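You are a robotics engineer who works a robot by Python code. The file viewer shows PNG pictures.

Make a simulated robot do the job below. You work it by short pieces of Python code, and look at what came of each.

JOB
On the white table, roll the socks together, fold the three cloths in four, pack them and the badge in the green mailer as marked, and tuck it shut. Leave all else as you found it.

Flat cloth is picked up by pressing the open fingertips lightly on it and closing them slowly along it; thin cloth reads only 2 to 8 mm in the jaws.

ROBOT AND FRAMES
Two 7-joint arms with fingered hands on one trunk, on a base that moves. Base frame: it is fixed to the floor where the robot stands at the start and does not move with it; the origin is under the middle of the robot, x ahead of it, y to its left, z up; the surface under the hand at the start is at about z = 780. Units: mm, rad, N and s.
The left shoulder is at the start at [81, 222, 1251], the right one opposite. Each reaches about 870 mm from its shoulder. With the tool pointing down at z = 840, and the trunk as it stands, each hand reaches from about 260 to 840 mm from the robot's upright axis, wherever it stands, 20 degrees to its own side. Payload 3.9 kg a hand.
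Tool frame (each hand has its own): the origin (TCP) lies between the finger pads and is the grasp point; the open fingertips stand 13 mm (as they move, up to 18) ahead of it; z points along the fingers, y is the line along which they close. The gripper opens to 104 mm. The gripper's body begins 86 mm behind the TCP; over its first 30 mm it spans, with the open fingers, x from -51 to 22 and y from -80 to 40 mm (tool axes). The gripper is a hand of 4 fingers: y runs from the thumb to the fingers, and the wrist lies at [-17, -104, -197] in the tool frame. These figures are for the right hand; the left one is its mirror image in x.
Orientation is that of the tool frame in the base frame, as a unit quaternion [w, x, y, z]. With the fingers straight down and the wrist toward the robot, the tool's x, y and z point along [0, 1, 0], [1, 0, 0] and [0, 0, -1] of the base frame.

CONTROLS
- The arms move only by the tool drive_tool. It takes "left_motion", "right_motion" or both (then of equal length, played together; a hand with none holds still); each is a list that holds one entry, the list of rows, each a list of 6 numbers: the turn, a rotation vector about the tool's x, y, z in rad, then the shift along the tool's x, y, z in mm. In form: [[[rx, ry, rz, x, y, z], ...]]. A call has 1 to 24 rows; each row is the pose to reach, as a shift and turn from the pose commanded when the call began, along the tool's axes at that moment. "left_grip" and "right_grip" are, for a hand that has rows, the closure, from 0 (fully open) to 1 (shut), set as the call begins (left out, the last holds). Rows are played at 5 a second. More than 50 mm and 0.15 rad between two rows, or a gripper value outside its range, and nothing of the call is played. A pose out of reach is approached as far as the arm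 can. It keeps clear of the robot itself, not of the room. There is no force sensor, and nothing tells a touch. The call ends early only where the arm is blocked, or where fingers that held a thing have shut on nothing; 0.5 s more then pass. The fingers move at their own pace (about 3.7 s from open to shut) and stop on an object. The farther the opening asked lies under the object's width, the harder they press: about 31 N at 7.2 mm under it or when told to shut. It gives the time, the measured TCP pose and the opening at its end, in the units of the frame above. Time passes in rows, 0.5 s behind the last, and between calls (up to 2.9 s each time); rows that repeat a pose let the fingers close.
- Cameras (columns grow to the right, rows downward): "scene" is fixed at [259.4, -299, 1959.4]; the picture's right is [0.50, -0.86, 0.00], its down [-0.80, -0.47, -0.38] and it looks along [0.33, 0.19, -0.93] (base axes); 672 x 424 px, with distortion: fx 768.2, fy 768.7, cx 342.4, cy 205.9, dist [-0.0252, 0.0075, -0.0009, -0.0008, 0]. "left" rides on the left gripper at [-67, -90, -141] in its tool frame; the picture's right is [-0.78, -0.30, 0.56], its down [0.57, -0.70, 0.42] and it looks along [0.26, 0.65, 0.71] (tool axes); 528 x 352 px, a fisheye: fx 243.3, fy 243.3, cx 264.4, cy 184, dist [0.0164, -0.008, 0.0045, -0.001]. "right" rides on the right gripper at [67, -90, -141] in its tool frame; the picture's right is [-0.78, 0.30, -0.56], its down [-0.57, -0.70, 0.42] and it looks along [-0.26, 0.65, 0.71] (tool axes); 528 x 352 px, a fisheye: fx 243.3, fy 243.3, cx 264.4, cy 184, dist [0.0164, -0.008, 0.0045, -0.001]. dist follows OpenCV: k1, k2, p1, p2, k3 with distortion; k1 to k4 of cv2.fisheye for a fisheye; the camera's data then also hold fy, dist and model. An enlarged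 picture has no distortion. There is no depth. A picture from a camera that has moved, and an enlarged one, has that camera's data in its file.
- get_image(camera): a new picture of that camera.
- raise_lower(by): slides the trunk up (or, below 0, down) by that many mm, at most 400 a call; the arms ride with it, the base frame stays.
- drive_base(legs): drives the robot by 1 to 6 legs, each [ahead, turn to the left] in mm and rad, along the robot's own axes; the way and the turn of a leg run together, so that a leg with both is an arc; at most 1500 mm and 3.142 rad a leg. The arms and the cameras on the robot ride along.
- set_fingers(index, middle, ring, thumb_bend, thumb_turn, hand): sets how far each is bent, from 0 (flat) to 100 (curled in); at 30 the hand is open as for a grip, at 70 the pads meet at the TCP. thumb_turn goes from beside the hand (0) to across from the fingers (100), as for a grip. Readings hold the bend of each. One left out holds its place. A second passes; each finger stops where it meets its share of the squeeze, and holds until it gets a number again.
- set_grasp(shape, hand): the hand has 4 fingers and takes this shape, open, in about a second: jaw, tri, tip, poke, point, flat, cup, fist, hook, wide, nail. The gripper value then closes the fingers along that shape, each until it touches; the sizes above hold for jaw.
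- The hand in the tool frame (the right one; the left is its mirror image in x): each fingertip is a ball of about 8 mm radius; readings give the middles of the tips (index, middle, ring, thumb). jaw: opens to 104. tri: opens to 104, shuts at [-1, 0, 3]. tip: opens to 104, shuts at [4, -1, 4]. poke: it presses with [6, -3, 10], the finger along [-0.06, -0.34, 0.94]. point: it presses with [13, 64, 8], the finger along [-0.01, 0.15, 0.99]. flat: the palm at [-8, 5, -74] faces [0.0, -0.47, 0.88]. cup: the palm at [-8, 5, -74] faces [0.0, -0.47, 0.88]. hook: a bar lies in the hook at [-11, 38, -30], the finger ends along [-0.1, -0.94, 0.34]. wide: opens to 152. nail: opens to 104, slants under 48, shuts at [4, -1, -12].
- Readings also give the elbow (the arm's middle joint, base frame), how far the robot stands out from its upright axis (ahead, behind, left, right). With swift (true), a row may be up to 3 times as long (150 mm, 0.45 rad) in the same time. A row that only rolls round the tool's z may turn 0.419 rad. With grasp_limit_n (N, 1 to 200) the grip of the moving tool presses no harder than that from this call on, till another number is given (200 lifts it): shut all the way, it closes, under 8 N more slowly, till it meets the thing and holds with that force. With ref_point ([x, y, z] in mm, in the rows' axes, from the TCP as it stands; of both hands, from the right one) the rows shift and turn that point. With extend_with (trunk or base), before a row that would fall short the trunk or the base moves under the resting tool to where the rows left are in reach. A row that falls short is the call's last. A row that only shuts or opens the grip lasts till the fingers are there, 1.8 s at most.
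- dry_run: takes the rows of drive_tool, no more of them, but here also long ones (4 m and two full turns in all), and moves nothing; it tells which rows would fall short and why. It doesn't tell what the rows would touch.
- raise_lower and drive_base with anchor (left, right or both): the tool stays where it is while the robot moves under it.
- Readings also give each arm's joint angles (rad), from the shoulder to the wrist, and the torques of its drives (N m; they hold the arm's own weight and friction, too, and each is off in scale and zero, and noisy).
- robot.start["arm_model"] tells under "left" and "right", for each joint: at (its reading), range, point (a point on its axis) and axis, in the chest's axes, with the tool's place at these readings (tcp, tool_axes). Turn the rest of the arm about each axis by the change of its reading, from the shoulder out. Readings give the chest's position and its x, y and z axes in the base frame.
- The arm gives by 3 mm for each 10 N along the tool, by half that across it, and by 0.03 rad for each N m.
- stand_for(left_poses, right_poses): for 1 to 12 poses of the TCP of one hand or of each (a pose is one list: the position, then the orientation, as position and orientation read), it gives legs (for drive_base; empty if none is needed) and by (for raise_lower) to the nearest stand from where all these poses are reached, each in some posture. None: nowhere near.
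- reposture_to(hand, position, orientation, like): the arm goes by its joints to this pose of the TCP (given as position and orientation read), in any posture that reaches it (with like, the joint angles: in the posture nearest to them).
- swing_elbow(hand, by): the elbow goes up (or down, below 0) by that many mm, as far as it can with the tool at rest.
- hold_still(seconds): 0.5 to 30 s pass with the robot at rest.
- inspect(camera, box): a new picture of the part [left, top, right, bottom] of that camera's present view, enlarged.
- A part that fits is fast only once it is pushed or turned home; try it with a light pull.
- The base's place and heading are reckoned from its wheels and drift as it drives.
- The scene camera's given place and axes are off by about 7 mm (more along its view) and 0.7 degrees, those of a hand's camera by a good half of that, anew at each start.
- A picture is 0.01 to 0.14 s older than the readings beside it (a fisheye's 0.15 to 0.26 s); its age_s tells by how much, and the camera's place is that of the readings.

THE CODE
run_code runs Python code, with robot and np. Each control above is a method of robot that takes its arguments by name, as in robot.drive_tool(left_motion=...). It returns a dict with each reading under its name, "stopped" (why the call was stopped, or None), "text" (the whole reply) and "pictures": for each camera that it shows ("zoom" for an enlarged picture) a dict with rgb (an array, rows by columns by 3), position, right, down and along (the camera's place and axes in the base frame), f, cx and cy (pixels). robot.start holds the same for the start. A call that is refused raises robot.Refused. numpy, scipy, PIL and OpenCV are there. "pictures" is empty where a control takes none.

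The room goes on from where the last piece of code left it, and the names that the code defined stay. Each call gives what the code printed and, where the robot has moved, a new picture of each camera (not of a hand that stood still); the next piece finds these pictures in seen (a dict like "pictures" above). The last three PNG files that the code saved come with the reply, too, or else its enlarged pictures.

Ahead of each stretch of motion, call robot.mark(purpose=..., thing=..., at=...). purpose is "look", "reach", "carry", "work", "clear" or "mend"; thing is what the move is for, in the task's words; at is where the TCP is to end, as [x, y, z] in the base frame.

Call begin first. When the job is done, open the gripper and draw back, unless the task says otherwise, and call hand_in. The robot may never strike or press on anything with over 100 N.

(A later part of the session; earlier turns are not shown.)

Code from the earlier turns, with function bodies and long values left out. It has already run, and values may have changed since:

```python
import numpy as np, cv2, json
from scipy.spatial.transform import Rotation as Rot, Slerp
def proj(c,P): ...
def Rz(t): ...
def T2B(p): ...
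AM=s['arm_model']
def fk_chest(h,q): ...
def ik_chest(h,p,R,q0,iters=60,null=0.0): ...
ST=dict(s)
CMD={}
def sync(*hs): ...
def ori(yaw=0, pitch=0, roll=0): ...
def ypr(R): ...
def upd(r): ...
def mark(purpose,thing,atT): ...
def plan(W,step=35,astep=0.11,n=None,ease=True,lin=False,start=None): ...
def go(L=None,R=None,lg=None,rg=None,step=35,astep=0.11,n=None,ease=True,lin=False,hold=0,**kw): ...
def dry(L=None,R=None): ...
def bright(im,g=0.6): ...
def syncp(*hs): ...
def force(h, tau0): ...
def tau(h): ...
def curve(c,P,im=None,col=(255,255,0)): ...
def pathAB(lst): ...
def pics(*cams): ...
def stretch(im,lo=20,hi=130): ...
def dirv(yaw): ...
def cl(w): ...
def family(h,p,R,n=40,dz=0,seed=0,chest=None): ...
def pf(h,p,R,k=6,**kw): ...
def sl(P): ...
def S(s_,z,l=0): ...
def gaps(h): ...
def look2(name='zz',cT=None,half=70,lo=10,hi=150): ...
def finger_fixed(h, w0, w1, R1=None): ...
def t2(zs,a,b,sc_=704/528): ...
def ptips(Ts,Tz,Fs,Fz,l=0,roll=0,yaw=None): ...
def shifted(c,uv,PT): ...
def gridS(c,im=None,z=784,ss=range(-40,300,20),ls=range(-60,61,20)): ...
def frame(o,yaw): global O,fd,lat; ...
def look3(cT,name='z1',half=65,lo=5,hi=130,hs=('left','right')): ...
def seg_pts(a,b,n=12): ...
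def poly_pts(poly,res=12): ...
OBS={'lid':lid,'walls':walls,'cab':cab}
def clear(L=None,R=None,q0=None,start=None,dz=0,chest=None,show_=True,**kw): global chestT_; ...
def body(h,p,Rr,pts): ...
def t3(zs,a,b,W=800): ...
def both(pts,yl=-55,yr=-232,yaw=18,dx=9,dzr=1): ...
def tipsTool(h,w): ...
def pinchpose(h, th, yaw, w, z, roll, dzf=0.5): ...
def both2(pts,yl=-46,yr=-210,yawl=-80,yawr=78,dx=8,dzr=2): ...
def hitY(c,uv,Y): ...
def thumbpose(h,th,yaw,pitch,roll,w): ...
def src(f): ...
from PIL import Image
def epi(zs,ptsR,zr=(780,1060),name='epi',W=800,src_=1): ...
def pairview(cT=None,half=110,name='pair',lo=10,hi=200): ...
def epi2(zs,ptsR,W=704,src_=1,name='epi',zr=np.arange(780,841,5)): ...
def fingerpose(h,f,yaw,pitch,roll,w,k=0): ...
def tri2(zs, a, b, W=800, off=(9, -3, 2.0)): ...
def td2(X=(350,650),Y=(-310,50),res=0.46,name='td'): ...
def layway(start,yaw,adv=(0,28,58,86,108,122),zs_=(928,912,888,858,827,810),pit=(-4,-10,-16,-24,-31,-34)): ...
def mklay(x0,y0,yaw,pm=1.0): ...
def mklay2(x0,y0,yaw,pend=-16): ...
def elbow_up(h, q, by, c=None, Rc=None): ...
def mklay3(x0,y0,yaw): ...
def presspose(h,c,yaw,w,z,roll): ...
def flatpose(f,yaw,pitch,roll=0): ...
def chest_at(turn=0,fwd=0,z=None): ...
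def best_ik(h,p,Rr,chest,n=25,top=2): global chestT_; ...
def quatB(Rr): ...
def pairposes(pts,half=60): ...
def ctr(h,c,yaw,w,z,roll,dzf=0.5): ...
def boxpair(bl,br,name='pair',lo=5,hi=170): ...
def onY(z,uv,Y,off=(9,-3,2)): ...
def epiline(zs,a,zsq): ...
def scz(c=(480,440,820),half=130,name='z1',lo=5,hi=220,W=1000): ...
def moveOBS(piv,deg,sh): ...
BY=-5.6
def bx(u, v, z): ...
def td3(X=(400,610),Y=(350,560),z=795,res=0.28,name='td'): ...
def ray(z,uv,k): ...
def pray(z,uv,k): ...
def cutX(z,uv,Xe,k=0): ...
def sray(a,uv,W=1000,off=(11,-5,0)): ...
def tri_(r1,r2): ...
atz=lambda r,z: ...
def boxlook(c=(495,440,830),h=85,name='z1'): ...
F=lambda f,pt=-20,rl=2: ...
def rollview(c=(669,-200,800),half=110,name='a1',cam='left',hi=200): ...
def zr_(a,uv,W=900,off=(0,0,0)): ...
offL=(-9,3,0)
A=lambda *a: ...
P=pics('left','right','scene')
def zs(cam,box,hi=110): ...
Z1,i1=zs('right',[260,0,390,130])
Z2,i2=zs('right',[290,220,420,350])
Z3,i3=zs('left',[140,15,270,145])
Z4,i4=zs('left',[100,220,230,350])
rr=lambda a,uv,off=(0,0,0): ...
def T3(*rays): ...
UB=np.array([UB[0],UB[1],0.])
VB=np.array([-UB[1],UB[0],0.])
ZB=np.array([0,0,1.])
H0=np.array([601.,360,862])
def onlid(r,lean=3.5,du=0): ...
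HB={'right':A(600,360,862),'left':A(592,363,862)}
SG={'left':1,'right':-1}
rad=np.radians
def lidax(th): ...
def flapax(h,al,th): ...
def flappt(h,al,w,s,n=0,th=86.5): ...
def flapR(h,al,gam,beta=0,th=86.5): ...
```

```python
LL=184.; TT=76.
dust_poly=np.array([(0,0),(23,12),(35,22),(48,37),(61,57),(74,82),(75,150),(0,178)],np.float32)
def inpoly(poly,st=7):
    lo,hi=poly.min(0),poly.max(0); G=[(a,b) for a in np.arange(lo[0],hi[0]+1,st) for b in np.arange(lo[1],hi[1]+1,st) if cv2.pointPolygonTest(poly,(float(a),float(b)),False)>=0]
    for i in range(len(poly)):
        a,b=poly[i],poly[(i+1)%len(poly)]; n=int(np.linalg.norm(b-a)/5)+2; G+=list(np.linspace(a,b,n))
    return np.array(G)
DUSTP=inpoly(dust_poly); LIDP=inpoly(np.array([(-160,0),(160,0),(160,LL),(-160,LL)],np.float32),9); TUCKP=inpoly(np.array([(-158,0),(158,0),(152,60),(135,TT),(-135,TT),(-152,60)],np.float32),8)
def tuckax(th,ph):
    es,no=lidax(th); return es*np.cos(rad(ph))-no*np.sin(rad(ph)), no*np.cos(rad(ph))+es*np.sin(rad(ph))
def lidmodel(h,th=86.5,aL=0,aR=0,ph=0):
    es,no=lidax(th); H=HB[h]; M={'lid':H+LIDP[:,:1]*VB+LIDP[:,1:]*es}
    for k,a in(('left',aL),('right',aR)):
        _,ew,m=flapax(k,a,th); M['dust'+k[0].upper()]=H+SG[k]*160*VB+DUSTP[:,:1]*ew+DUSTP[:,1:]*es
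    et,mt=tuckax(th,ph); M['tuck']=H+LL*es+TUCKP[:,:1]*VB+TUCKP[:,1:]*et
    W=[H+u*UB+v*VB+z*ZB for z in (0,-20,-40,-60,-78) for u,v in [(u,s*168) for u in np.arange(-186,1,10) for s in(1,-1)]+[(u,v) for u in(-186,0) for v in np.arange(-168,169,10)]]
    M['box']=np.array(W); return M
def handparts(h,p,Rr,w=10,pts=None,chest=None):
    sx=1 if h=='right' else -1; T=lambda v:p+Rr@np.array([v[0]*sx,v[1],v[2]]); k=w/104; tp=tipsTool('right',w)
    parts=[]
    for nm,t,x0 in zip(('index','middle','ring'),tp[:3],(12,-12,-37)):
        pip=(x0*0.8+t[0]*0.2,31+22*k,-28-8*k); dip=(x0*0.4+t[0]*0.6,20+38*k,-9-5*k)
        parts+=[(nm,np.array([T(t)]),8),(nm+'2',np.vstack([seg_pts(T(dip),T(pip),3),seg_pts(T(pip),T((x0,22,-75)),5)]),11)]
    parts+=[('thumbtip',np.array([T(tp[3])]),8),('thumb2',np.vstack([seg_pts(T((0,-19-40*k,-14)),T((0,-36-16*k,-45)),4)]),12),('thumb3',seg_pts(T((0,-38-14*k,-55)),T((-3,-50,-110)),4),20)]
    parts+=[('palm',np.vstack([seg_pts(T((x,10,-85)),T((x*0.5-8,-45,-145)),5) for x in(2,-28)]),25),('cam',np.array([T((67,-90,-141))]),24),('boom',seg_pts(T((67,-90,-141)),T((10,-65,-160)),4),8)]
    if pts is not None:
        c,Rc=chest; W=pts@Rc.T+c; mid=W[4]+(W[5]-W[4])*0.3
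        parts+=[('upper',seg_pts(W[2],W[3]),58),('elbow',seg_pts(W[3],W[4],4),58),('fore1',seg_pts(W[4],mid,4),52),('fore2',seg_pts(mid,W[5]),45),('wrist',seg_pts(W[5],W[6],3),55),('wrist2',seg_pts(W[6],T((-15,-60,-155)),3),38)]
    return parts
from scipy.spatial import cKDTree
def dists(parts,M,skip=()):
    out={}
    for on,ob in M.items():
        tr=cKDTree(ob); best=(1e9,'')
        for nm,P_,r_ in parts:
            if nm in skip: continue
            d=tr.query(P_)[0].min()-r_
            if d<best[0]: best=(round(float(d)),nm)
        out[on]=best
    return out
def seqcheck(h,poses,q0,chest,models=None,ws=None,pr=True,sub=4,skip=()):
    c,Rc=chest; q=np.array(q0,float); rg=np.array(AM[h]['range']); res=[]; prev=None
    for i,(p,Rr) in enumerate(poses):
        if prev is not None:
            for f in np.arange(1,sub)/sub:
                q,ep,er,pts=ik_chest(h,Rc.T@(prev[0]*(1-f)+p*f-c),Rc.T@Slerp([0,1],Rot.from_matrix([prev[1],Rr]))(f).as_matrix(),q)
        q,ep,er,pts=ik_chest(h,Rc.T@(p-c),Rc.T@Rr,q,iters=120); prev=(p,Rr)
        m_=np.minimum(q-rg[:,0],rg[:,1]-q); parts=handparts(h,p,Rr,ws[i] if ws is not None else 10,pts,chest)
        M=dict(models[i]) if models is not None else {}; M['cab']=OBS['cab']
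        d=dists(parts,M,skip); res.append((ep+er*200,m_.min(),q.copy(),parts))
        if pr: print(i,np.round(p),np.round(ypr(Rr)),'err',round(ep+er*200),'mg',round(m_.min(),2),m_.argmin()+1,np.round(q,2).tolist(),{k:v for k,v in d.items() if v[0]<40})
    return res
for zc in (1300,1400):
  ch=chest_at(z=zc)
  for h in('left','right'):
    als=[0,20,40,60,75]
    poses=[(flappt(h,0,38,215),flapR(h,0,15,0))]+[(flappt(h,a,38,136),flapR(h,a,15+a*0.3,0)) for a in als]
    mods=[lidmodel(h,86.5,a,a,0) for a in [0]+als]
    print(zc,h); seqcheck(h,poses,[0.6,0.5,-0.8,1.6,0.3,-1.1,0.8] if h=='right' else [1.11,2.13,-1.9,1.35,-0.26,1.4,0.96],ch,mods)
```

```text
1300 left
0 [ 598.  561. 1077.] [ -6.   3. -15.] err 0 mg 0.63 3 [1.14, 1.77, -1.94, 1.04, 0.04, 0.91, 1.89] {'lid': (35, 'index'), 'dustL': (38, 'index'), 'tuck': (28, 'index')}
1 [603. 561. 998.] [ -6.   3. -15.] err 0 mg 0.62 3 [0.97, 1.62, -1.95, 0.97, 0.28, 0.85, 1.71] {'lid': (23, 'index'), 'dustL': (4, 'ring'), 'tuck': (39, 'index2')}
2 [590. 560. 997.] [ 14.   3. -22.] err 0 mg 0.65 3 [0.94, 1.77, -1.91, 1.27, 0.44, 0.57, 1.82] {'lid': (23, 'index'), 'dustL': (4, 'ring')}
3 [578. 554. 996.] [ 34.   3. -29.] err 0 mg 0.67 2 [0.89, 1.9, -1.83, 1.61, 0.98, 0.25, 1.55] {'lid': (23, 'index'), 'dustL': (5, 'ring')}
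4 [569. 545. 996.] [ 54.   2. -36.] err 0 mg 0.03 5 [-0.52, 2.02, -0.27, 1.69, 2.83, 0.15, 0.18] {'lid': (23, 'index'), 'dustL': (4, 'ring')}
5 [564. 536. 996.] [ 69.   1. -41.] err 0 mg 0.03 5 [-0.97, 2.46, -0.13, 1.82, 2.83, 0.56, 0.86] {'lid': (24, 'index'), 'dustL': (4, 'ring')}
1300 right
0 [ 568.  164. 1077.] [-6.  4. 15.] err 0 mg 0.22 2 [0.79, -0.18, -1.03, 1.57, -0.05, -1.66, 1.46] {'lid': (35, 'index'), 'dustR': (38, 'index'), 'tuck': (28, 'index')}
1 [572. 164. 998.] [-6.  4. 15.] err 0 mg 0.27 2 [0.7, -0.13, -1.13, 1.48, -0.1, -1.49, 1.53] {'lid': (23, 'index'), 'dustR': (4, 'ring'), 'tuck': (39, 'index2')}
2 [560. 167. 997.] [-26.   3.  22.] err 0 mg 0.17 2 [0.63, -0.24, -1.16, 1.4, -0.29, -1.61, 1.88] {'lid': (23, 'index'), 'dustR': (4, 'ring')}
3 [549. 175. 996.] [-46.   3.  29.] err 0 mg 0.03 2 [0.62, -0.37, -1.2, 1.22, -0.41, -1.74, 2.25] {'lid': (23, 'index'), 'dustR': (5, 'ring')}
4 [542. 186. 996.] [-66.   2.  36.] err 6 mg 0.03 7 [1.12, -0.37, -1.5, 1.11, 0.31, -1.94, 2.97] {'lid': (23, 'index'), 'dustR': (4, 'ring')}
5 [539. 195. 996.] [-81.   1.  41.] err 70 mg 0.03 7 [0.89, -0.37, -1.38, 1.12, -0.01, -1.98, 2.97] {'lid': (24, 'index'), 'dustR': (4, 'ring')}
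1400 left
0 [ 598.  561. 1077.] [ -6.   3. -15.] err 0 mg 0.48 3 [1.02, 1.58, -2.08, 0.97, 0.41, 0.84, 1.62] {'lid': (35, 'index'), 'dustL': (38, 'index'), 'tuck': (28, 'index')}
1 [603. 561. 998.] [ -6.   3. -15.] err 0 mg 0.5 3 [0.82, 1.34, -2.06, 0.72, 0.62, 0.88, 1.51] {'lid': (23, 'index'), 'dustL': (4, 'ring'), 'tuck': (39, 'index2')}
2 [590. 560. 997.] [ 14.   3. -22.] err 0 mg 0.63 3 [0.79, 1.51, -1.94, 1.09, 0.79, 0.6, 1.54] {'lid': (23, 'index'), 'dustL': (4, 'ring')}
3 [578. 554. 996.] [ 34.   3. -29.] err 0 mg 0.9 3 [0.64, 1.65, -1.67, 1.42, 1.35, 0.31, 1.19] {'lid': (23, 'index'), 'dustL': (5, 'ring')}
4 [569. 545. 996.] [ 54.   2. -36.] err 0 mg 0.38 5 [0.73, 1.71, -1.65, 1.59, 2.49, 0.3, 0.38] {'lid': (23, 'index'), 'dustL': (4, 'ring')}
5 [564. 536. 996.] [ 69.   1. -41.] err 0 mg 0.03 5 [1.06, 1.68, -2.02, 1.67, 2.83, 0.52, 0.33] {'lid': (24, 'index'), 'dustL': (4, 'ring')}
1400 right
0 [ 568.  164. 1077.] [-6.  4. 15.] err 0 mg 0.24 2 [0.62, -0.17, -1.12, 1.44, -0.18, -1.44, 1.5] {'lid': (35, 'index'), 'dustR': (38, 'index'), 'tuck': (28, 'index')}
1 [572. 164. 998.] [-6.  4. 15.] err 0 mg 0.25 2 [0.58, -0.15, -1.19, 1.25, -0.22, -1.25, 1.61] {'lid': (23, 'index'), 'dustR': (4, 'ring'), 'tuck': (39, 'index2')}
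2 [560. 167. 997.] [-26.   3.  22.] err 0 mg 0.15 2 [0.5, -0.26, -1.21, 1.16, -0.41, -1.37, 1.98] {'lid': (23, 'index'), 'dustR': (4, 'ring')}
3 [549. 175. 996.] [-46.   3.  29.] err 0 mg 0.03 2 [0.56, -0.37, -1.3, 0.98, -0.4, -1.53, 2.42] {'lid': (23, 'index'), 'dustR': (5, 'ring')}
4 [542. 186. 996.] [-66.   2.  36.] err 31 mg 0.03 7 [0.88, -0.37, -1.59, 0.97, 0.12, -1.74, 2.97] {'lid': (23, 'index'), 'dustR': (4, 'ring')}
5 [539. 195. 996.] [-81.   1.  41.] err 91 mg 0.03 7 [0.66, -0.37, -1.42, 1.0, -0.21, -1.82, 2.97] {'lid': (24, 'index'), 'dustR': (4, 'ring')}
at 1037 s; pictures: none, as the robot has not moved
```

```python
def selfmotion(h,p,Rr,chest,q0,n=14,st=0.18):
    c,Rc=chest; pc=Rc.T@(np.array(p,float)-c); Rk=Rc.T@Rr; rg=np.array(AM[h]['range']); out=[]
    q,ep,er,pts=ik_chest(h,pc,Rk,q0,iters=120)
    if ep>1 or er>0.01: return out
    out.append((q.copy(),pts))
    for sg in(1,-1):
        qq=q.copy(); last=None
        for i in range(n):
            p_,R_,pts,axs=fk_chest(h,qq); J=np.vstack([np.cross(axs,p_-pts).T/300,axs.T]); nv=np.linalg.svd(J)[2][-1]
            if last is None: nv=nv*np.sign(nv[2])*sg
            elif nv@last<0: nv=-nv
            last=nv; qn=qq+st*nv
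            if (qn<rg[:,0]+0.03).any() or (qn>rg[:,1]-0.03).any(): break
            qq,ep,er,pts=ik_chest(h,pc,Rk,qn,iters=15)
            if ep>1: break
            out.append((qq.copy(),pts))
    return out
def score(h,q):
    rg=np.array(AM[h]['range']); m=np.minimum(q-rg[:,0],rg[:,1]-q); m[1]=min(m[1],q[1]+0.25-0.25*max(0,1.3-q[0])); return m.min()
for zc in (1250,1350,1430):
  ch=chest_at(z=zc)
  for a in (0,50):
    row=[]
    for gam in (0,20,40,60):
      for be in (0,-15,-30):
        S=selfmotion('right',flappt('right',a,38,136),flapR('right',a,gam,be),ch,[0.8,0.1,-1.2,1.5,0,-1.3,1.6])
        row.append((gam,be,round(max([score('right',q) for q,_ in S]),2) if S else None))
    print(zc,a,row)
```

```text
1250 0 [(0, 0, np.float64(0.3)), (0, -15, np.float64(0.32)), (0, -30, np.float64(0.28)), (20, 0, np.float64(0.5)), (20, -15, np.float64(0.56)), (20, -30, np.float64(0.55)), (40, 0, np.float64(0.56)), (40, -15, np.float64(0.7)), (40, -30, np.float64(0.72)), (60, 0, np.float64(0.5)), (60, -15, np.float64(0.61)), (60, -30, np.float64(0.76))]
1250 50 [(0, 0, np.float64(-0.12)), (0, -15, np.float64(0.09)), (0, -30, np.float64(0.27)), (20, 0, np.float64(0.04)), (20, -15, np.float64(0.2)), (20, -30, np.float64(0.29)), (40, 0, np.float64(-0.0)), (40, -15, np.float64(0.15)), (40, -30, np.float64(0.25)), (60, 0, np.float64(-0.09)), (60, -15, np.float64(0.08)), (60, -30, np.float64(0.22))]
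1350 0 [(0, 0, np.float64(0.18)), (0, -15, np.float64(0.21)), (0, -30, np.float64(0.16)), (20, 0, np.float64(0.4)), (20, -15, np.float64(0.45)), (20, -30, np.float64(0.44)), (40, 0, np.float64(0.47)), (40, -15, np.float64(0.58)), (40, -30, np.float64(0.6)), (60, 0, np.float64(0.32)), (60, -15, np.float64(0.47)), (60, -30, np.float64(0.58))]
1350 50 [(0, 0, None), (0, -15, np.float64(-0.05)), (0, -30, np.float64(0.15)), (20, 0, np.float64(-0.08)), (20, -15, np.float64(0.11)), (20, -30, np.float64(0.24)), (40, 0, np.float64(-0.12)), (40, -15, np.float64(0.07)), (40, -30, np.float64(0.2)), (60, 0, np.float64(-0.31)), (60, -15, np.float64(-0.06)), (60, -30, np.float64(0.12))]
1430 0 [(0, 0, np.float64(0.06)), (0, -15, np.float64(0.08)), (0, -30, np.float64(-0.0)), (20, 0, np.float64(0.27)), (20, -15, np.float64(0.33)), (20, -30, np.float64(0.32)), (40, 0, np.float64(0.35)), (40, -15, np.float64(0.43)), (40, -30, np.float64(0.46)), (60, 0, np.float64(0.14)), (60, -15, np.float64(0.27)), (60, -30, np.float64(0.41))]
1430 50 [(0, 0, None), (0, -15, None), (0, -30, np.float64(0.01)), (20, 0, None), (20, -15, np.float64(0.03)), (20, -30, np.float64(0.18)), (40, 0, None), (40, -15, np.float64(-0.02)), (40, -30, np.float64(0.14)), (60, 0, None), (60, -15, None), (60, -30, np.float64(-0.06))]
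at 1037 s; pictures: none, as the robot has not moved
```

```python
def idxpose(h,al,w,s,Rr,op,th=86.5,k=0,n=9.5): return flappt(h,al,w,s,n,th)-Rr@tipsTool(h,op)[k],Rr
def dustseq(h):
    be=lambda a: (-5-15*a/48) if h=='right' else -0-8*a/48
    ga=22 if h=='right' else 18
    S=[((flappt(h,0,46,215),flapR(h,0,ga,be(0))),0,36),((flappt(h,0,38,140),flapR(h,0,ga,be(0))),0,36)]
    S+=[((flappt(h,a,38,140),flapR(h,a,ga,be(a))),a,7) for a in (0,24,48)]
    Rr=flapR(h,46,ga+4,be(48))
    S+=[(idxpose(h,a,w,s,Rr,op),a,op) for a,w,s,op in ((62,42,141,25),(78,52,138,40),(95,57,136,44),(112,57,136,44))]
    return S
ch=chest_at(z=1255)
for h in('left','right'):
    S=dustseq(h); print(h)
    seqcheck(h,[s[0] for s in S],[0.9,0.2,-1.2,1.6,0,-1.4,1.4] if h=='right' else [1.11,2.13,-1.9,1.35,-0.26,1.4,0.96],ch,[lidmodel(h,86.5,s[1],s[1],0) for s in S],[s[2] for s in S])
```

```text
left
0 [ 599.  569. 1077.] [ -6.   3. -18.] err 0 mg 0.68 3 [1.16, 1.76, -1.89, 0.92, -0.02, 1.06, 1.99] {}
1 [ 603.  561. 1002.] [ -6.   3. -18.] err 0 mg 0.66 3 [1.02, 1.67, -1.91, 0.95, 0.16, 0.95, 1.84] {'lid': (30, 'index'), 'dustL': (17, 'ring')}
2 [ 603.  561. 1002.] [ -6.   3. -18.] err 0 mg 0.66 3 [1.02, 1.67, -1.91, 0.95, 0.16, 0.95, 1.84] {'lid': (23, 'index'), 'dustL': (3, 'index'), 'tuck': (39, 'index2')}
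3 [ 587.  559. 1001.] [ 17.  -1. -19.] err 0 mg 0.64 3 [1.1, 1.87, -1.93, 1.29, 0.0, 0.57, 2.23] {'lid': (22, 'index'), 'dustL': (3, 'index')}
4 [ 574.  551. 1000.] [ 40.  -5. -21.] err 0 mg 0.03 7 [0.72, 1.99, -1.51, 1.46, -0.42, 0.36, 2.97] {'lid': (22, 'index'), 'dustL': (3, 'ring')}
5 [ 548.  550. 1002.] [ 37.  -5. -25.] err 0 mg 0.44 7 [0.79, 2.06, -1.67, 1.58, -0.02, 0.34, 2.56] {'lid': (35, 'index'), 'dustL': (2, 'index')}
6 [525. 539. 998.] [ 37.  -5. -25.] err 0 mg 0.44 2 [0.84, 2.13, -1.75, 1.69, 0.07, 0.29, 2.45] {'dustL': (2, 'index')}
7 [513. 523. 996.] [ 37.  -5. -25.] err 0 mg 0.39 2 [0.87, 2.17, -1.79, 1.78, 0.09, 0.25, 2.41] {'dustL': (2, 'index')}
8 [513. 506. 996.] [ 37.  -5. -25.] err 0 mg 0.37 2 [0.86, 2.19, -1.78, 1.84, 0.07, 0.2, 2.43] {'dustL': (2, 'index')}
right
0 [ 567.  156. 1077.] [-4. -1. 22.] err 0 mg 0.34 6 [0.91, -0.04, -0.98, 1.73, 0.2, -1.67, 1.55] {}
1 [ 572.  164. 1002.] [-4. -1. 22.] err 0 mg 0.38 2 [0.82, -0.02, -1.09, 1.64, 0.14, -1.5, 1.6] {'lid': (29, 'index'), 'dustR': (17, 'index')}
2 [ 572.  164. 1002.] [-4. -1. 22.] err 0 mg 0.38 2 [0.82, -0.02, -1.09, 1.64, 0.14, -1.5, 1.6] {'lid': (22, 'index'), 'dustR': (3, 'ring')}
3 [ 557.  169. 1001.] [-25.  -8.  24.] err 0 mg 0.23 2 [0.78, -0.17, -1.07, 1.55, 0.04, -1.72, 1.91] {'lid': (21, 'index'), 'dustR': (2, 'index')}
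4 [ 545.  179. 1000.] [-45. -16.  26.] err 0 mg 0.08 2 [0.74, -0.33, -1.03, 1.43, -0.04, -1.84, 2.23] {'lid': (21, 'index'), 'dustR': (2, 'index')}
5 [ 520.  183. 1005.] [-42. -15.  30.] err 0 mg 0.11 2 [0.68, -0.29, -1.11, 1.54, -0.09, -1.84, 2.26] {'lid': (35, 'index'), 'dustR': (2, 'index')}
6 [ 499.  197. 1002.] [-42. -15.  30.] err 0 mg 0.07 2 [0.67, -0.33, -1.16, 1.52, -0.1, -1.85, 2.29] {'dustR': (2, 'index')}
7 [ 491.  215. 1000.] [-42. -15.  30.] err 0 mg 0.03 2 [0.69, -0.37, -1.18, 1.46, -0.09, -1.84, 2.33] {'dustR': (2, 'index')}
8 [ 493.  232. 1001.] [-42. -15.  30.] err 0 mg 0.03 2 [0.82, -0.37, -1.2, 1.4, 0.04, -1.82, 2.42] {'lid': (39, 'index2'), 'dustR': (2, 'index')}
at 1037 s; pictures: none, as the robot has not moved
```

```python
def dustseq(h):
    be=lambda a: (-5-17*a/44) if h=='right' else 0
    ga=22 if h=='right' else 15
    S=[((flappt(h,0,46,215),flapR(h,0,ga,be(0))),0,36),((flappt(h,0,38,140),flapR(h,0,ga,be(0))),0,36)]
    S+=[((flappt(h,a,38,140),flapR(h,a,ga,be(a))),a,7) for a in (0,22,44)]
    S+=[(idxpose(h,a,w,s,flapR(h,ah,ga+4,be(ah)*f),op),a,op) for a,w,s,op,ah,f in ((60,42,141,25,42,1),(76,52,138,45,36,.9),(93,57,136,60,28,.7),(110,57,136,60,26,.5))]
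    return S
for h in('left','right'):
    S=dustseq(h); print(h)
    seqcheck(h,[s[0] for s in S],[0.9,0.2,-1.2,1.6,0,-1.4,1.4] if h=='right' else [1.11,2.13,-1.9,1.35,-0.26,1.4,0.96],ch,[lidmodel(h,86.5,s[1],s[1],0) for s in S],[s[2] for s in S])
SL,SR=dustseq('left'),dustseq('right')
aL=[(A(470,560,1085),ori(-42,4,-5)),(A(540,578,1092),ori(-20,3,-11)),SL[0][0]]
aR=[(A(468,180,1060),ori(38,6,8)),(A(515,150,1090),ori(14,2,17)),SR[0][0]]
for h,w in(('left',aL),('right',aR)):
    st=(CMD[h][0]+[0,0,60],CMD[h][1]); sq=plan({h:w},start={h:st})[h]
    print(h); seqcheck(h,[st]+sq,ST[h+'_joint angles'],ch,[lidmodel(h)]*(len(sq)+1),[70 if h=='left' else 36]*(len(sq)+1),sub=1)
```

```text
left
0 [ 599.  569. 1077.] [ -6.   3. -15.] err 0 mg 0.7 3 [1.17, 1.79, -1.87, 0.98, -0.08, 1.0, 1.99] {}
1 [ 603.  561. 1002.] [ -6.   3. -15.] err 0 mg 0.67 3 [1.04, 1.71, -1.89, 1.01, 0.11, 0.88, 1.83] {'lid': (30, 'index'), 'dustL': (17, 'ring'), 'tuck': (39, 'palm')}
2 [ 603.  561. 1002.] [ -6.   3. -15.] err 0 mg 0.67 3 [1.04, 1.71, -1.89, 1.01, 0.11, 0.88, 1.83] {'lid': (23, 'index'), 'dustL': (3, 'ring'), 'tuck': (38, 'index2')}
3 [ 588.  560. 1001.] [ 16.   3. -16.] err 0 mg 0.66 2 [1.06, 1.91, -1.89, 1.38, 0.07, 0.47, 2.1] {'lid': (23, 'index'), 'dustL': (3, 'ring'), 'tuck': (39, 'index2')}
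4 [ 576.  553. 1000.] [ 38.   3. -17.] err 0 mg 0.12 7 [0.93, 2.02, -1.73, 1.56, -0.44, 0.18, 2.89] {'lid': (23, 'index'), 'dustL': (3, 'ring'), 'tuck': (39, 'palm')}
5 [ 549.  551. 1000.] [ 36.   3. -21.] err 0 mg 0.46 2 [1.25, 2.11, -2.09, 1.67, 0.02, 0.16, 2.36] {'lid': (35, 'index'), 'dustL': (2, 'index')}
6 [523. 542. 995.] [ 30.   3. -21.] err 0 mg 0.35 3 [1.36, 2.17, -2.21, 1.71, 0.06, 0.23, 2.17] {'dustL': (2, 'index')}
7 [505. 530. 992.] [ 22.   3. -21.] err 0 mg 0.3 3 [1.4, 2.21, -2.27, 1.71, 0.06, 0.34, 2.04] {'dustL': (2, 'index')}
8 [503. 514. 992.] [ 20.   3. -21.] err 0 mg 0.31 3 [1.39, 2.22, -2.26, 1.75, 0.03, 0.34, 2.03] {'dustL': (2, 'index')}
right
0 [ 567.  156. 1077.] [-4. -1. 22.] err 0 mg 0.34 6 [0.91, -0.04, -0.98, 1.73, 0.2, -1.67, 1.55] {}
1 [ 572.  164. 1002.] [-4. -1. 22.] err 0 mg 0.38 2 [0.82, -0.02, -1.09, 1.64, 0.14, -1.5, 1.6] {'lid': (29, 'index'), 'dustR': (17, 'index')}
2 [ 572.  164. 1002.] [-4. -1. 22.] err 0 mg 0.38 2 [0.82, -0.02, -1.09, 1.64, 0.14, -1.5, 1.6] {'lid': (22, 'index'), 'dustR': (3, 'ring')}
3 [ 558.  168. 1001.] [-22.  -9.  24.] err 0 mg 0.24 2 [0.78, -0.16, -1.06, 1.56, 0.07, -1.69, 1.87] {'lid': (21, 'index'), 'dustR': (2, 'index')}
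4 [ 547.  177. 1000.] [-40. -17.  26.] err 0 mg 0.11 2 [0.73, -0.29, -1.01, 1.48, 0.01, -1.81, 2.15] {'lid': (21, 'index'), 'dustR': (2, 'middle')}
5 [ 520.  180. 1005.] [-37. -16.  30.] err 0 mg 0.15 2 [0.67, -0.25, -1.1, 1.59, -0.05, -1.8, 2.18] {'lid': (35, 'index'), 'dustR': (2, 'index')}
6 [ 496.  193. 1002.] [-34. -12.  29.] err 0 mg 0.14 2 [0.68, -0.26, -1.18, 1.59, -0.07, -1.81, 2.17] {'dustR': (2, 'index')}
7 [481. 210. 997.] [-28.  -7.  28.] err 0 mg 0.12 2 [0.72, -0.28, -1.26, 1.55, -0.08, -1.79, 2.14] {'dustR': (2, 'index')}
8 [483. 227. 995.] [-28.  -4.  28.] err 0 mg 0.07 2 [0.77, -0.33, -1.28, 1.46, -0.1, -1.77, 2.16] {'dustR': (2, 'index')}
left
0 [ 415.  521. 1054.] [-66.   4.   0.] err 0 mg 0.44 2 [1.14, 2.13, -1.93, 1.34, -0.27, 1.4, 0.97] {}
1 [ 421.  528. 1060.] [-63.   4.  -1.] err 0 mg 0.45 2 [1.15, 2.12, -1.93, 1.31, -0.25, 1.4, 1.02] {}
2 [ 434.  539. 1069.] [-57.   4.  -2.] err 0 mg 0.47 2 [1.15, 2.1, -1.91, 1.26, -0.22, 1.39, 1.12] {}
3 [ 448.  549. 1078.] [-51.   4.  -3.] err 0 mg 0.49 2 [1.15, 2.07, -1.9, 1.21, -0.19, 1.37, 1.22] {}
4 [ 463.  557. 1083.] [-45.   4.  -4.] err 0 mg 0.52 2 [1.15, 2.05, -1.89, 1.17, -0.17, 1.34, 1.32] {}
5 [ 479.  564. 1087.] [-39.   4.  -6.] err 0 mg 0.55 2 [1.15, 2.01, -1.88, 1.13, -0.15, 1.31, 1.42] {}
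6 [ 497.  570. 1089.] [-33.   4.  -8.] err 0 mg 0.59 2 [1.15, 1.97, -1.88, 1.08, -0.13, 1.28, 1.52] {}
7 [ 516.  575. 1091.] [-27.   4.  -9.] err 0 mg 0.63 2 [1.16, 1.93, -1.87, 1.03, -0.12, 1.24, 1.62] {}
8 [ 537.  578. 1092.] [-21.   3. -11.] err 0 mg 0.67 2 [1.16, 1.89, -1.87, 0.99, -0.12, 1.2, 1.74] {'tuck': (31, 'index2')}
9 [ 560.  577. 1089.] [-15.   3. -12.] err 0 mg 0.7 3 [1.17, 1.86, -1.86, 0.98, -0.1, 1.13, 1.84] {'tuck': (32, 'index')}
10 [ 585.  573. 1082.] [ -9.   3. -14.] err 0 mg 0.7 3 [1.17, 1.82, -1.87, 0.98, -0.09, 1.05, 1.94] {}
11 [ 599.  569. 1077.] [ -6.   3. -15.] err 0 mg 0.7 3 [1.17, 1.79, -1.87, 0.98, -0.08, 1.0, 1.99] {}
right
0 [ 458.  215. 1005.] [60.  8.  0.] err 0 mg 0.63 2 [1.46, 0.23, -1.56, 1.86, 0.62, -0.92, 1.2] {}
1 [ 458.  209. 1015.] [57.  8.  1.] err 0 mg 0.62 4 [1.46, 0.25, -1.54, 1.9, 0.62, -0.97, 1.25] {}
2 [ 460.  200. 1031.] [51.  8.  3.] err 0 mg 0.57 4 [1.45, 0.28, -1.5, 1.94, 0.63, -1.05, 1.33] {}
3 [ 463.  190. 1046.] [45.  7.  6.] err 0 mg 0.53 4 [1.45, 0.3, -1.46, 1.98, 0.65, -1.12, 1.41] {}
4 [ 467.  182. 1058.] [39.  6.  8.] err 0 mg 0.5 4 [1.44, 0.32, -1.42, 2.01, 0.66, -1.19, 1.48] {}
5 [ 473.  173. 1068.] [33.  6. 10.] err 0 mg 0.48 4 [1.43, 0.34, -1.39, 2.03, 0.67, -1.25, 1.56] {}
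6 [ 483.  164. 1077.] [28.  5. 12.] err 0 mg 0.47 4 [1.42, 0.36, -1.36, 2.05, 0.68, -1.3, 1.63] {}
7 [ 495.  155. 1085.] [22.  4. 14.] err 0 mg 0.47 4 [1.41, 0.37, -1.33, 2.05, 0.7, -1.34, 1.69] {}
8 [ 509.  151. 1089.] [16.  3. 16.] err 0 mg 0.48 4 [1.39, 0.38, -1.31, 2.03, 0.7, -1.37, 1.75] {}
9 [ 523.  150. 1090.] [11.  2. 18.] err 0 mg 0.52 4 [1.39, 0.36, -1.3, 1.99, 0.7, -1.41, 1.82] {'tuck': (39, 'index2')}
10 [ 539.  151. 1087.] [ 5.  1. 20.] err 0 mg 0.57 4 [1.38, 0.34, -1.29, 1.94, 0.69, -1.43, 1.89] {'tuck': (38, 'index')}
11 [ 557.  154. 1081.] [-1. -0. 21.] err 0 mg 0.56 6 [1.37, 0.31, -1.29, 1.88, 0.67, -1.44, 1.96] {'tuck': (38, 'index')}
12 [ 567.  156. 1077.] [-4. -1. 22.] err 0 mg 0.56 6 [1.36, 0.29, -1.3, 1.84, 0.66, -1.45, 2.0] {}
at 1037 s; pictures: none, as the robot has not moved
```

```python
mark('reach','green mailer',SR[1][0][0])
upd(robot.raise_lower(by=60)); sync()
t=dry(L=aL,R=aR)
if 'every row' in t:
    go(L=aL,R=aR,lg=cl(38),rg=cl(38),grasp_limit_n=12)
def flapview(name='a1',half=75,hi=(130,130)):
    P=pics('left','right'); zz=[]
    for h in('left','right'):
        c=ST_p(h) if False else CMD[h][0]
        zz.append(robot.inspect(camera=h,box=[150,110,370,330] if h=='right' else [158,110,378,330])['pictures']['zoom'])
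    Image.fromarray(np.hstack([cv2.resize(stretch(z['rgb'],0,k),(800,800),interpolation=cv2.INTER_CUBIC) for z,k in zip(zz,hi)])).save(name+'.png'); return zz
zz=flapview(hi=(200,200))
```

```text
every row is in reach
left fingertips at the last pose, as now bent (base frame): [[839.0, -112.0, 1077.0], [857.0, -100.0, 1072.0], [875.0, -87.0, 1070.0], [798.0, -37.0, 1071.0]]
right fingertips at the last pose, as now bent (base frame): [[505.0, -323.0, 1076.0], [490.0, -334.0, 1069.0], [475.0, -345.0, 1065.0], [487.0, -313.0, 1074.0]]
left p [ 598.9  570.4 1075.2] ypr [ -5.2   3.  -15.2] w 36.6 dcmd [-0.2  1.1 -1.4] elb [ 225.5  434.7 1322. ] q [1.09, 1.79, -1.77, 0.96, -0.1, 1.01, 2.02]
right p [ 566.4  155.6 1076.4] ypr [-4.  -1.3 21.6] w 36.4 dcmd [-0.4 -0.7 -0.2] elb [ 450.5 -274.  1213. ] q [1.37, 0.28, -1.3, 1.83, 0.67, -1.46, 2.0]
chest [  81.4  -63.1 1255.6] head -1.4 t 1041.5 stopped None
at 1042 s; pictures: scene, right, left, a1.png
```

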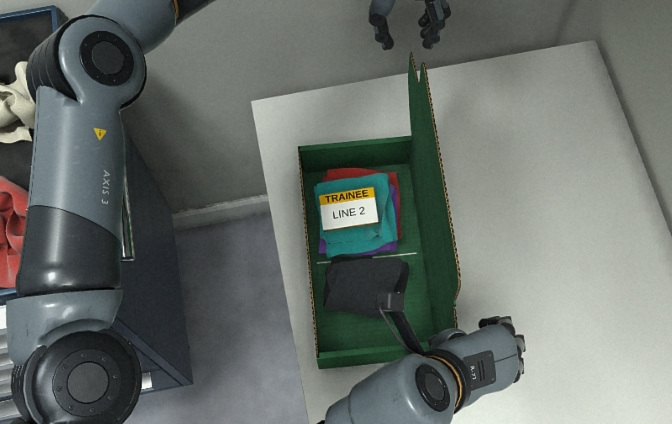

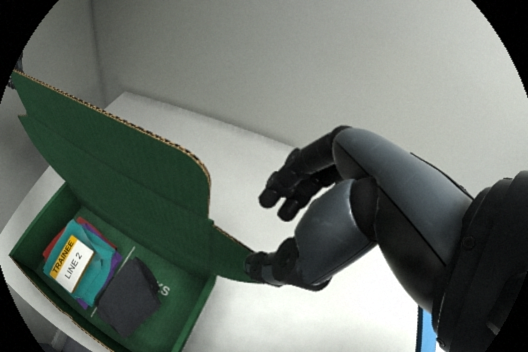

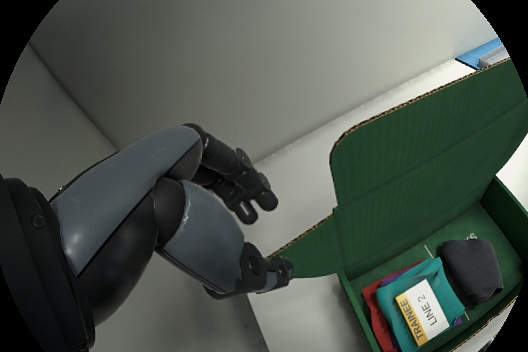

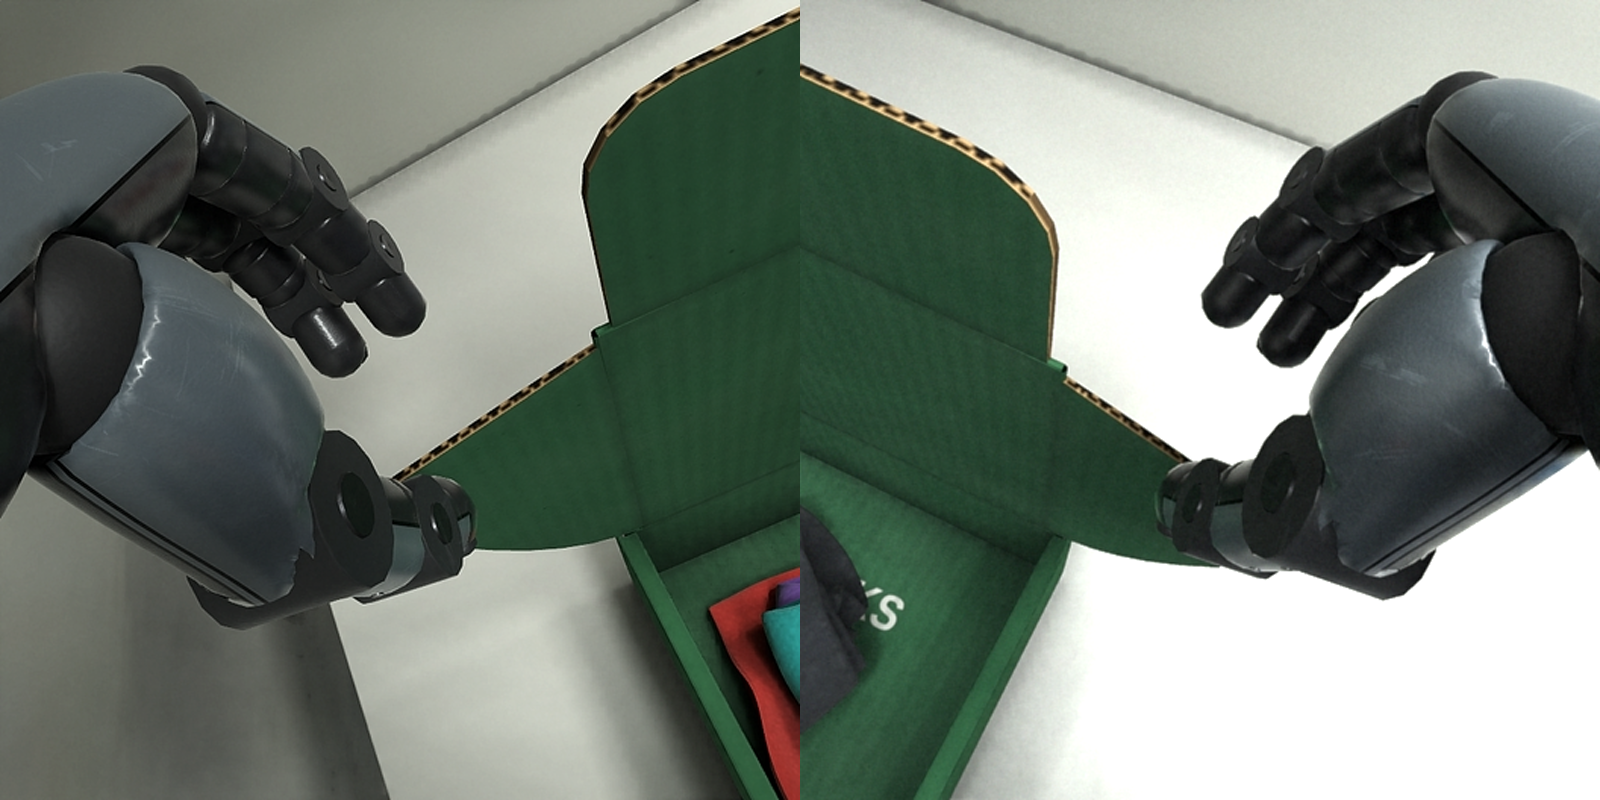

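```python
def outline(H,th=86.5,aL=0,aR=0,ph=0,yaw=0):
    es,no=lidax(th); Ls=[]
    cl_=lambda P:np.vstack([P,P[:1]])
    Ls.append(cl_(np.array([v*VB+s*es for v,s in[(-160,0),(160,0),(160,LL),(-160,LL)]])))
    for k,a in(('left',aL),('right',aR)):
        _,ew,m=flapax(k,a,th); Ls.append(SG[k]*160*VB+dust_poly[:,:1]*ew+dust_poly[:,1:]*es)
    et,mt=tuckax(th,ph); Ls.append(np.array([LL*es+v*VB+t*et for v,t in[(-158,0),(-153,55),(-146,70),(-132,TT),(132,TT),(146,70),(153,55),(158,0)]]))
    Ls.append(np.array([u*UB+v*VB for u,v in[(0,170),(-186,170),(-186,-170),(0,-170)]]))
    for v in(170,-170): Ls.append(np.array([-186*UB+v*VB,-186*UB+v*VB-80*ZB]))
    return [H+L@Rz(rad(yaw)).T for L in Ls]
def draw(c,Ls,sc,hi=200,lo=0,col=(255,255,0)):
    im=np.ascontiguousarray(cv2.resize(stretch(c['rgb'],lo,hi),None,fx=sc,fy=sc,interpolation=cv2.INTER_CUBIC))
    for L in Ls:
        Pp=np.vstack([np.linspace(a,b,12) for a,b in zip(L[:-1],L[1:])]); B=T2B(Pp)
        ok=((B-np.array(c['position']))@np.array(c['along']))>20
        uv=(proj(c,B)+0.5)*sc-0.5
        for a,b,o1,o2 in zip(uv[:-1],uv[1:],ok[:-1],ok[1:]):
            if o1 and o2 and np.abs(np.r_[a,b]).max()<5000: cv2.line(im,tuple(np.round(a*8).astype(int)),tuple(np.round(b*8).astype(int)),col,1,cv2.LINE_AA,3)
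    return im
HB['scene']=A(601,360,862); YW={'left':0,'right':0,'scene':0}
def over(th=86.5,aL=0,aR=0,ph=0,cams=('left','right','scene'),hi=180):
    P=pics(*cams)
    for i,k in enumerate(cams):
        c=P[k]; sc=2.6
        if k=='scene': c=robot.inspect(camera='scene',box=[180,30,580,400])['pictures']['zoom']; sc=2
        Image.fromarray(draw(c,outline(HB[k],th,aL,aR,ph,YW[k]),sc,hi)).save(f'a{i+1}.png')
    return P
P=over()
```

```text
at 1042 s; pictures: a1.png, a2.png, a3.png
```

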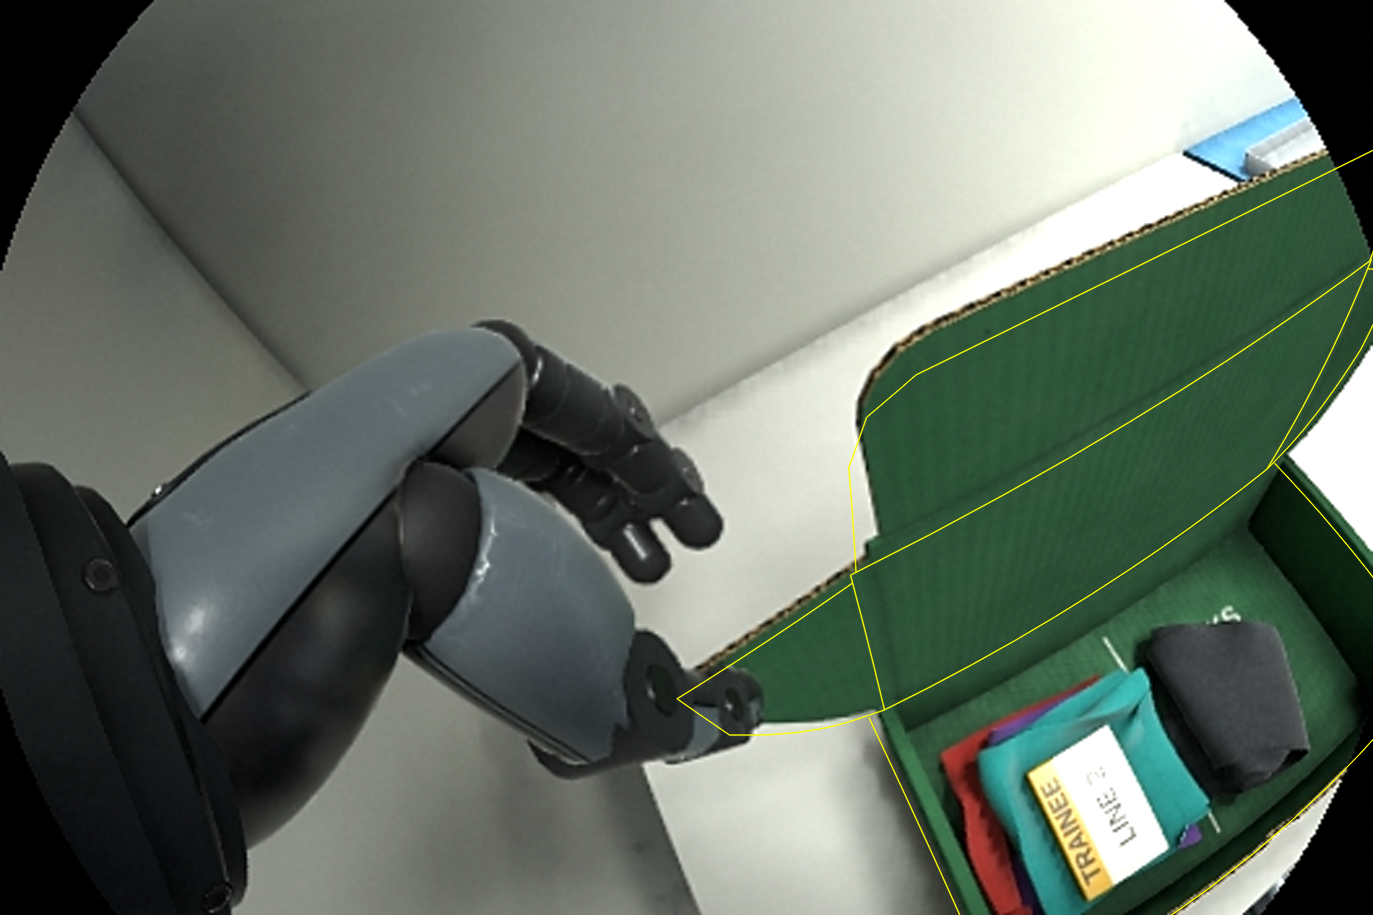

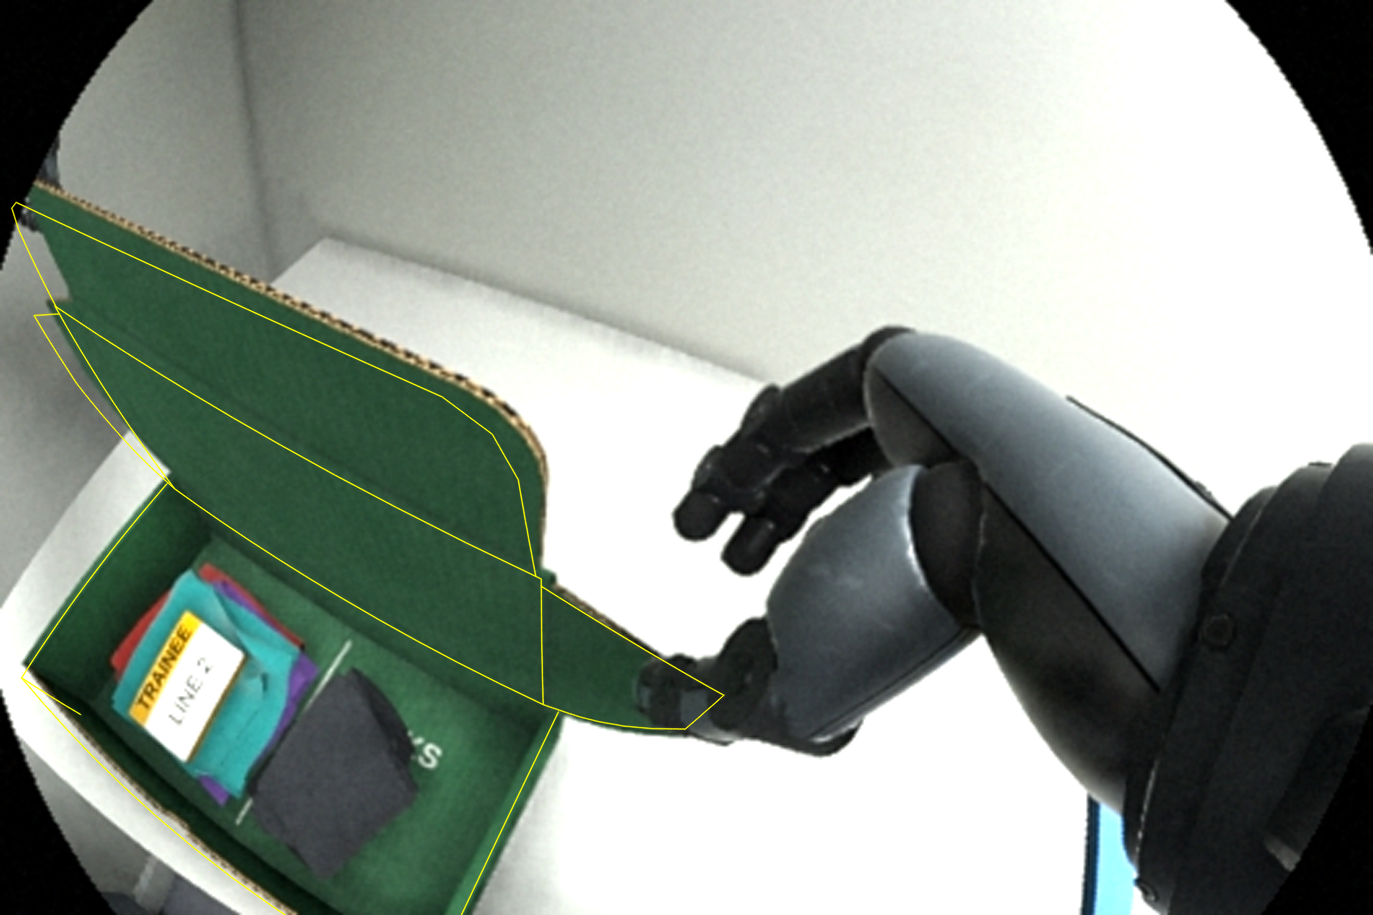

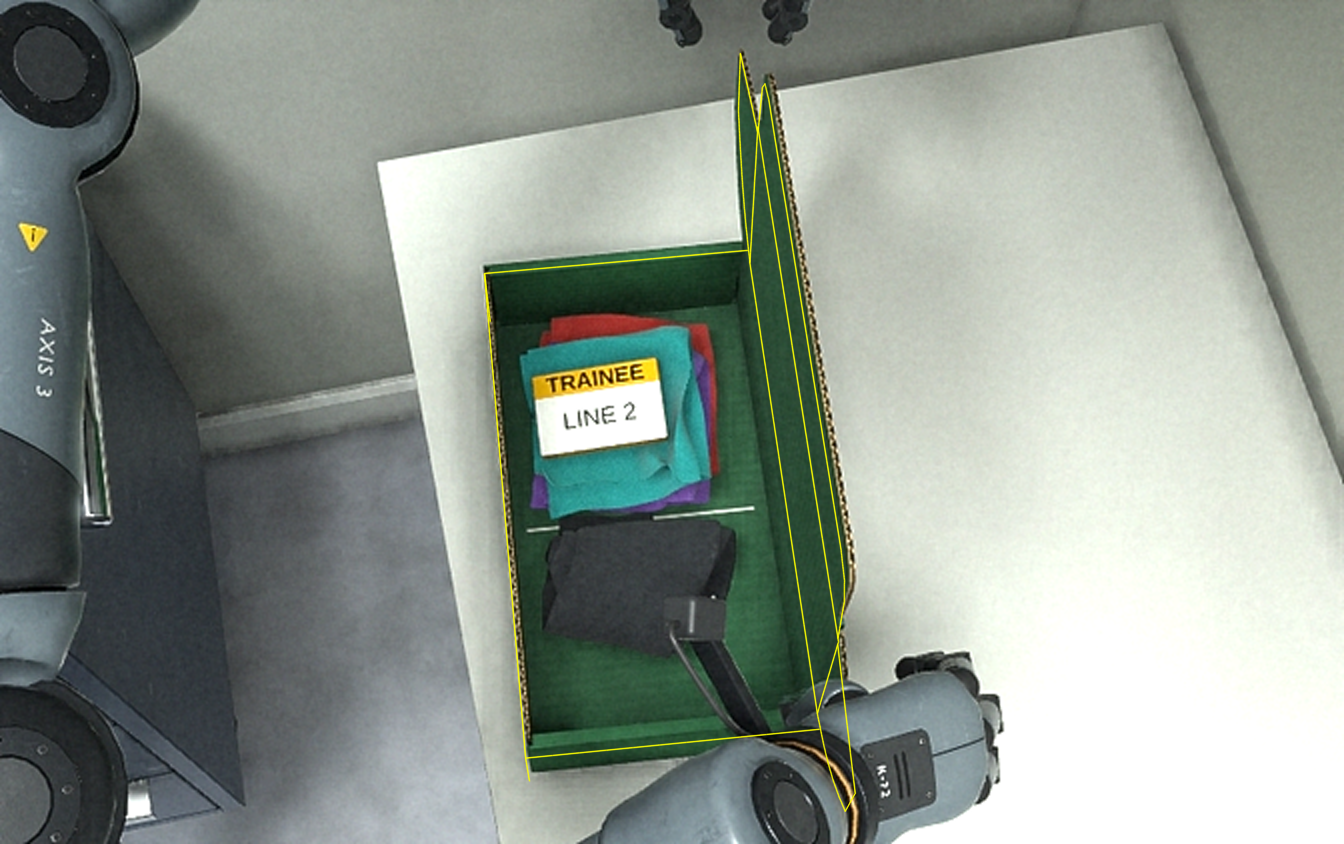

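```python
from scipy.optimize import least_squares
def pt(x,name):
    th,L_,T_,hw,yaw=x[:5]; es,no=lidax(th); s=1 if name[0]=='L' else -1
    d={'crease':s*(hw+2)*VB+L_*es,'notch':s*(hw+2)*VB+(L_-6)*es,'hinge':s*hw*VB,'wallb':s*171*VB-2*UB,'floorb':s*162*VB-2*UB-77*ZB,'wallf':s*171*VB-186*UB,'top':s*(hw-27)*VB+(L_+T_)*es,'side':s*(hw-5)*VB+(L_+T_-22)*es}[name[1:]]
    return Rz(rad(yaw))@d
obs=[('left','Lcrease',rr(zz[0],(594,333))),('left','Lnotch',rr(zz[0],(594,346))),('left','Lhinge',rr(zz[0],(638,533))),('left','Lwallb',rr(zz[0],(617,538))),('left','Ltop',rr(zz[0],(667,73))),('left','Lside',rr(zz[0],(585,170))),
('right','Rcrease',rr(zz[1],(266,368))),('right','Rnotch',rr(zz[1],(265,379))),('right','Rhinge',rr(zz[1],(255,530))),('right','Rwallb',rr(zz[1],(272,540))),('right','Rtop',rr(zz[1],(172,143))),('right','Rside',rr(zz[1],(256,242))),
('left','Rhinge',sray(P['left'],(1270,463),1372.8,(0,0,0))),('left','Rfloorb',sray(P['left'],(1250,525),1372.8,(0,0,0))),('right','Lhinge',sray(P['right'],(172,480),1372.8,(0,0,0))),('right','Lwallf',sray(P['right'],(22,665),1372.8,(0,0,0))),('right','Lfloorb',sray(P['right'],(211,535),1372.8,(0,0,0)))]
def res(x):
    r=[]
    for h,nm,(p,d) in obs:
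        X=HB[h]+(x[5:8] if h=='left' else x[8:11])+pt(x,nm); e=X-p; r+=list(np.cross(e,d)/(1+np.linalg.norm(e)/120))
    r+=[(x[0]-86.7)/1,(x[1]-185)/3,(x[2]-77)/3,(x[3]-160)/2,x[4]/0.7]+list(x[5:11]/np.array([5,5,3,5,5,3]))
    return np.array(r)
s=least_squares(res,[86.5,184,76,160,0,0,0,0,0,0,0]); print(s.x.round(1)); print([ (o[1],round(float(np.linalg.norm(v)),1)) for o,v in zip(obs,res(s.x)[:3*len(obs)].reshape(-1,3))])
```

```text
[ 87.6 185.1  78.7 160.2  -0.6  -0.5  -9.2   2.    1.5  -4.    0. ]
[('Lcrease', 0.9), ('Lnotch', 0.6), ('Lhinge', 1.0), ('Lwallb', 0.4), ('Ltop', 0.7), ('Lside', 2.0), ('Rcrease', 0.6), ('Rnotch', 0.7), ('Rhinge', 0.5), ('Rwallb', 0.4), ('Rtop', 1.4), ('Rside', 0.1), ('Rhinge', 0.8), ('Rfloorb', 0.8), ('Lhinge', 1.4), ('Lwallf', 1.0), ('Lfloorb', 0.8)]
at 1042 s; pictures: none, as the robot has not moved
```

```python
UB=A(np.cos(rad(-6.2)),np.sin(rad(-6.2)),0); VB=A(-UB[1],UB[0],0); LL=185.; TT=78.5
HB['left']=A(591.5,354,864); HB['right']=A(601.5,356,862); HB['scene']=A(600,361,866)
TH0=87.6
flappt.__defaults__=(0,TH0); flapR.__defaults__=(0,TH0); idxpose.__defaults__=(TH0,0,9.5)
SL,SR=dustseq('left'),dustseq('right')
wl=[(flappt('left',0,42,180),SL[1][0][1]),SL[1][0]]; wr=[(flappt('right',0,42,180),SR[1][0][1]),SR[1][0]]
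t=dry(L=wl+[s[0] for s in SL[3:]],R=wr+[s[0] for s in SR[3:]])
if 'every row' in t:
    go(L=wl,R=wr,step=18)
    zz=flapview(hi=(200,200))
```

```text
every row is in reach
left fingertips at the last pose, as now bent (base frame): [[733.0, -66.0, 996.0], [743.0, -50.0, 989.0], [753.0, -31.0, 986.0], [690.0, -33.0, 992.0]]
right fingertips at the last pose, as now bent (base frame): [[505.0, -239.0, 996.0], [487.0, -242.0, 987.0], [467.0, -246.0, 981.0], [485.0, -189.0, 997.0]]
left p [ 606.3  553.1 1002.5] ypr [ -5.6   2.2 -15.1] w 36.6 dcmd [-0.8  1.6 -1.4] elb [ 241.1  434.  1303.8] q [1.04, 1.71, -1.87, 1.02, 0.05, 0.87, 1.89]
right p [ 574.   159.3 1002.2] ypr [-4.4 -2.2 21.8] w 36.4 dcmd [-0.3 -0.5  0.3] elb [ 442.3 -271.  1181.8] q [1.28, 0.25, -1.42, 1.73, 0.56, -1.34, 2.04]
chest [  81.1  -63.2 1255.1] head -1.4 t 1043.3 stopped None
at 1043 s; pictures: scene, right, left, a1.png
```

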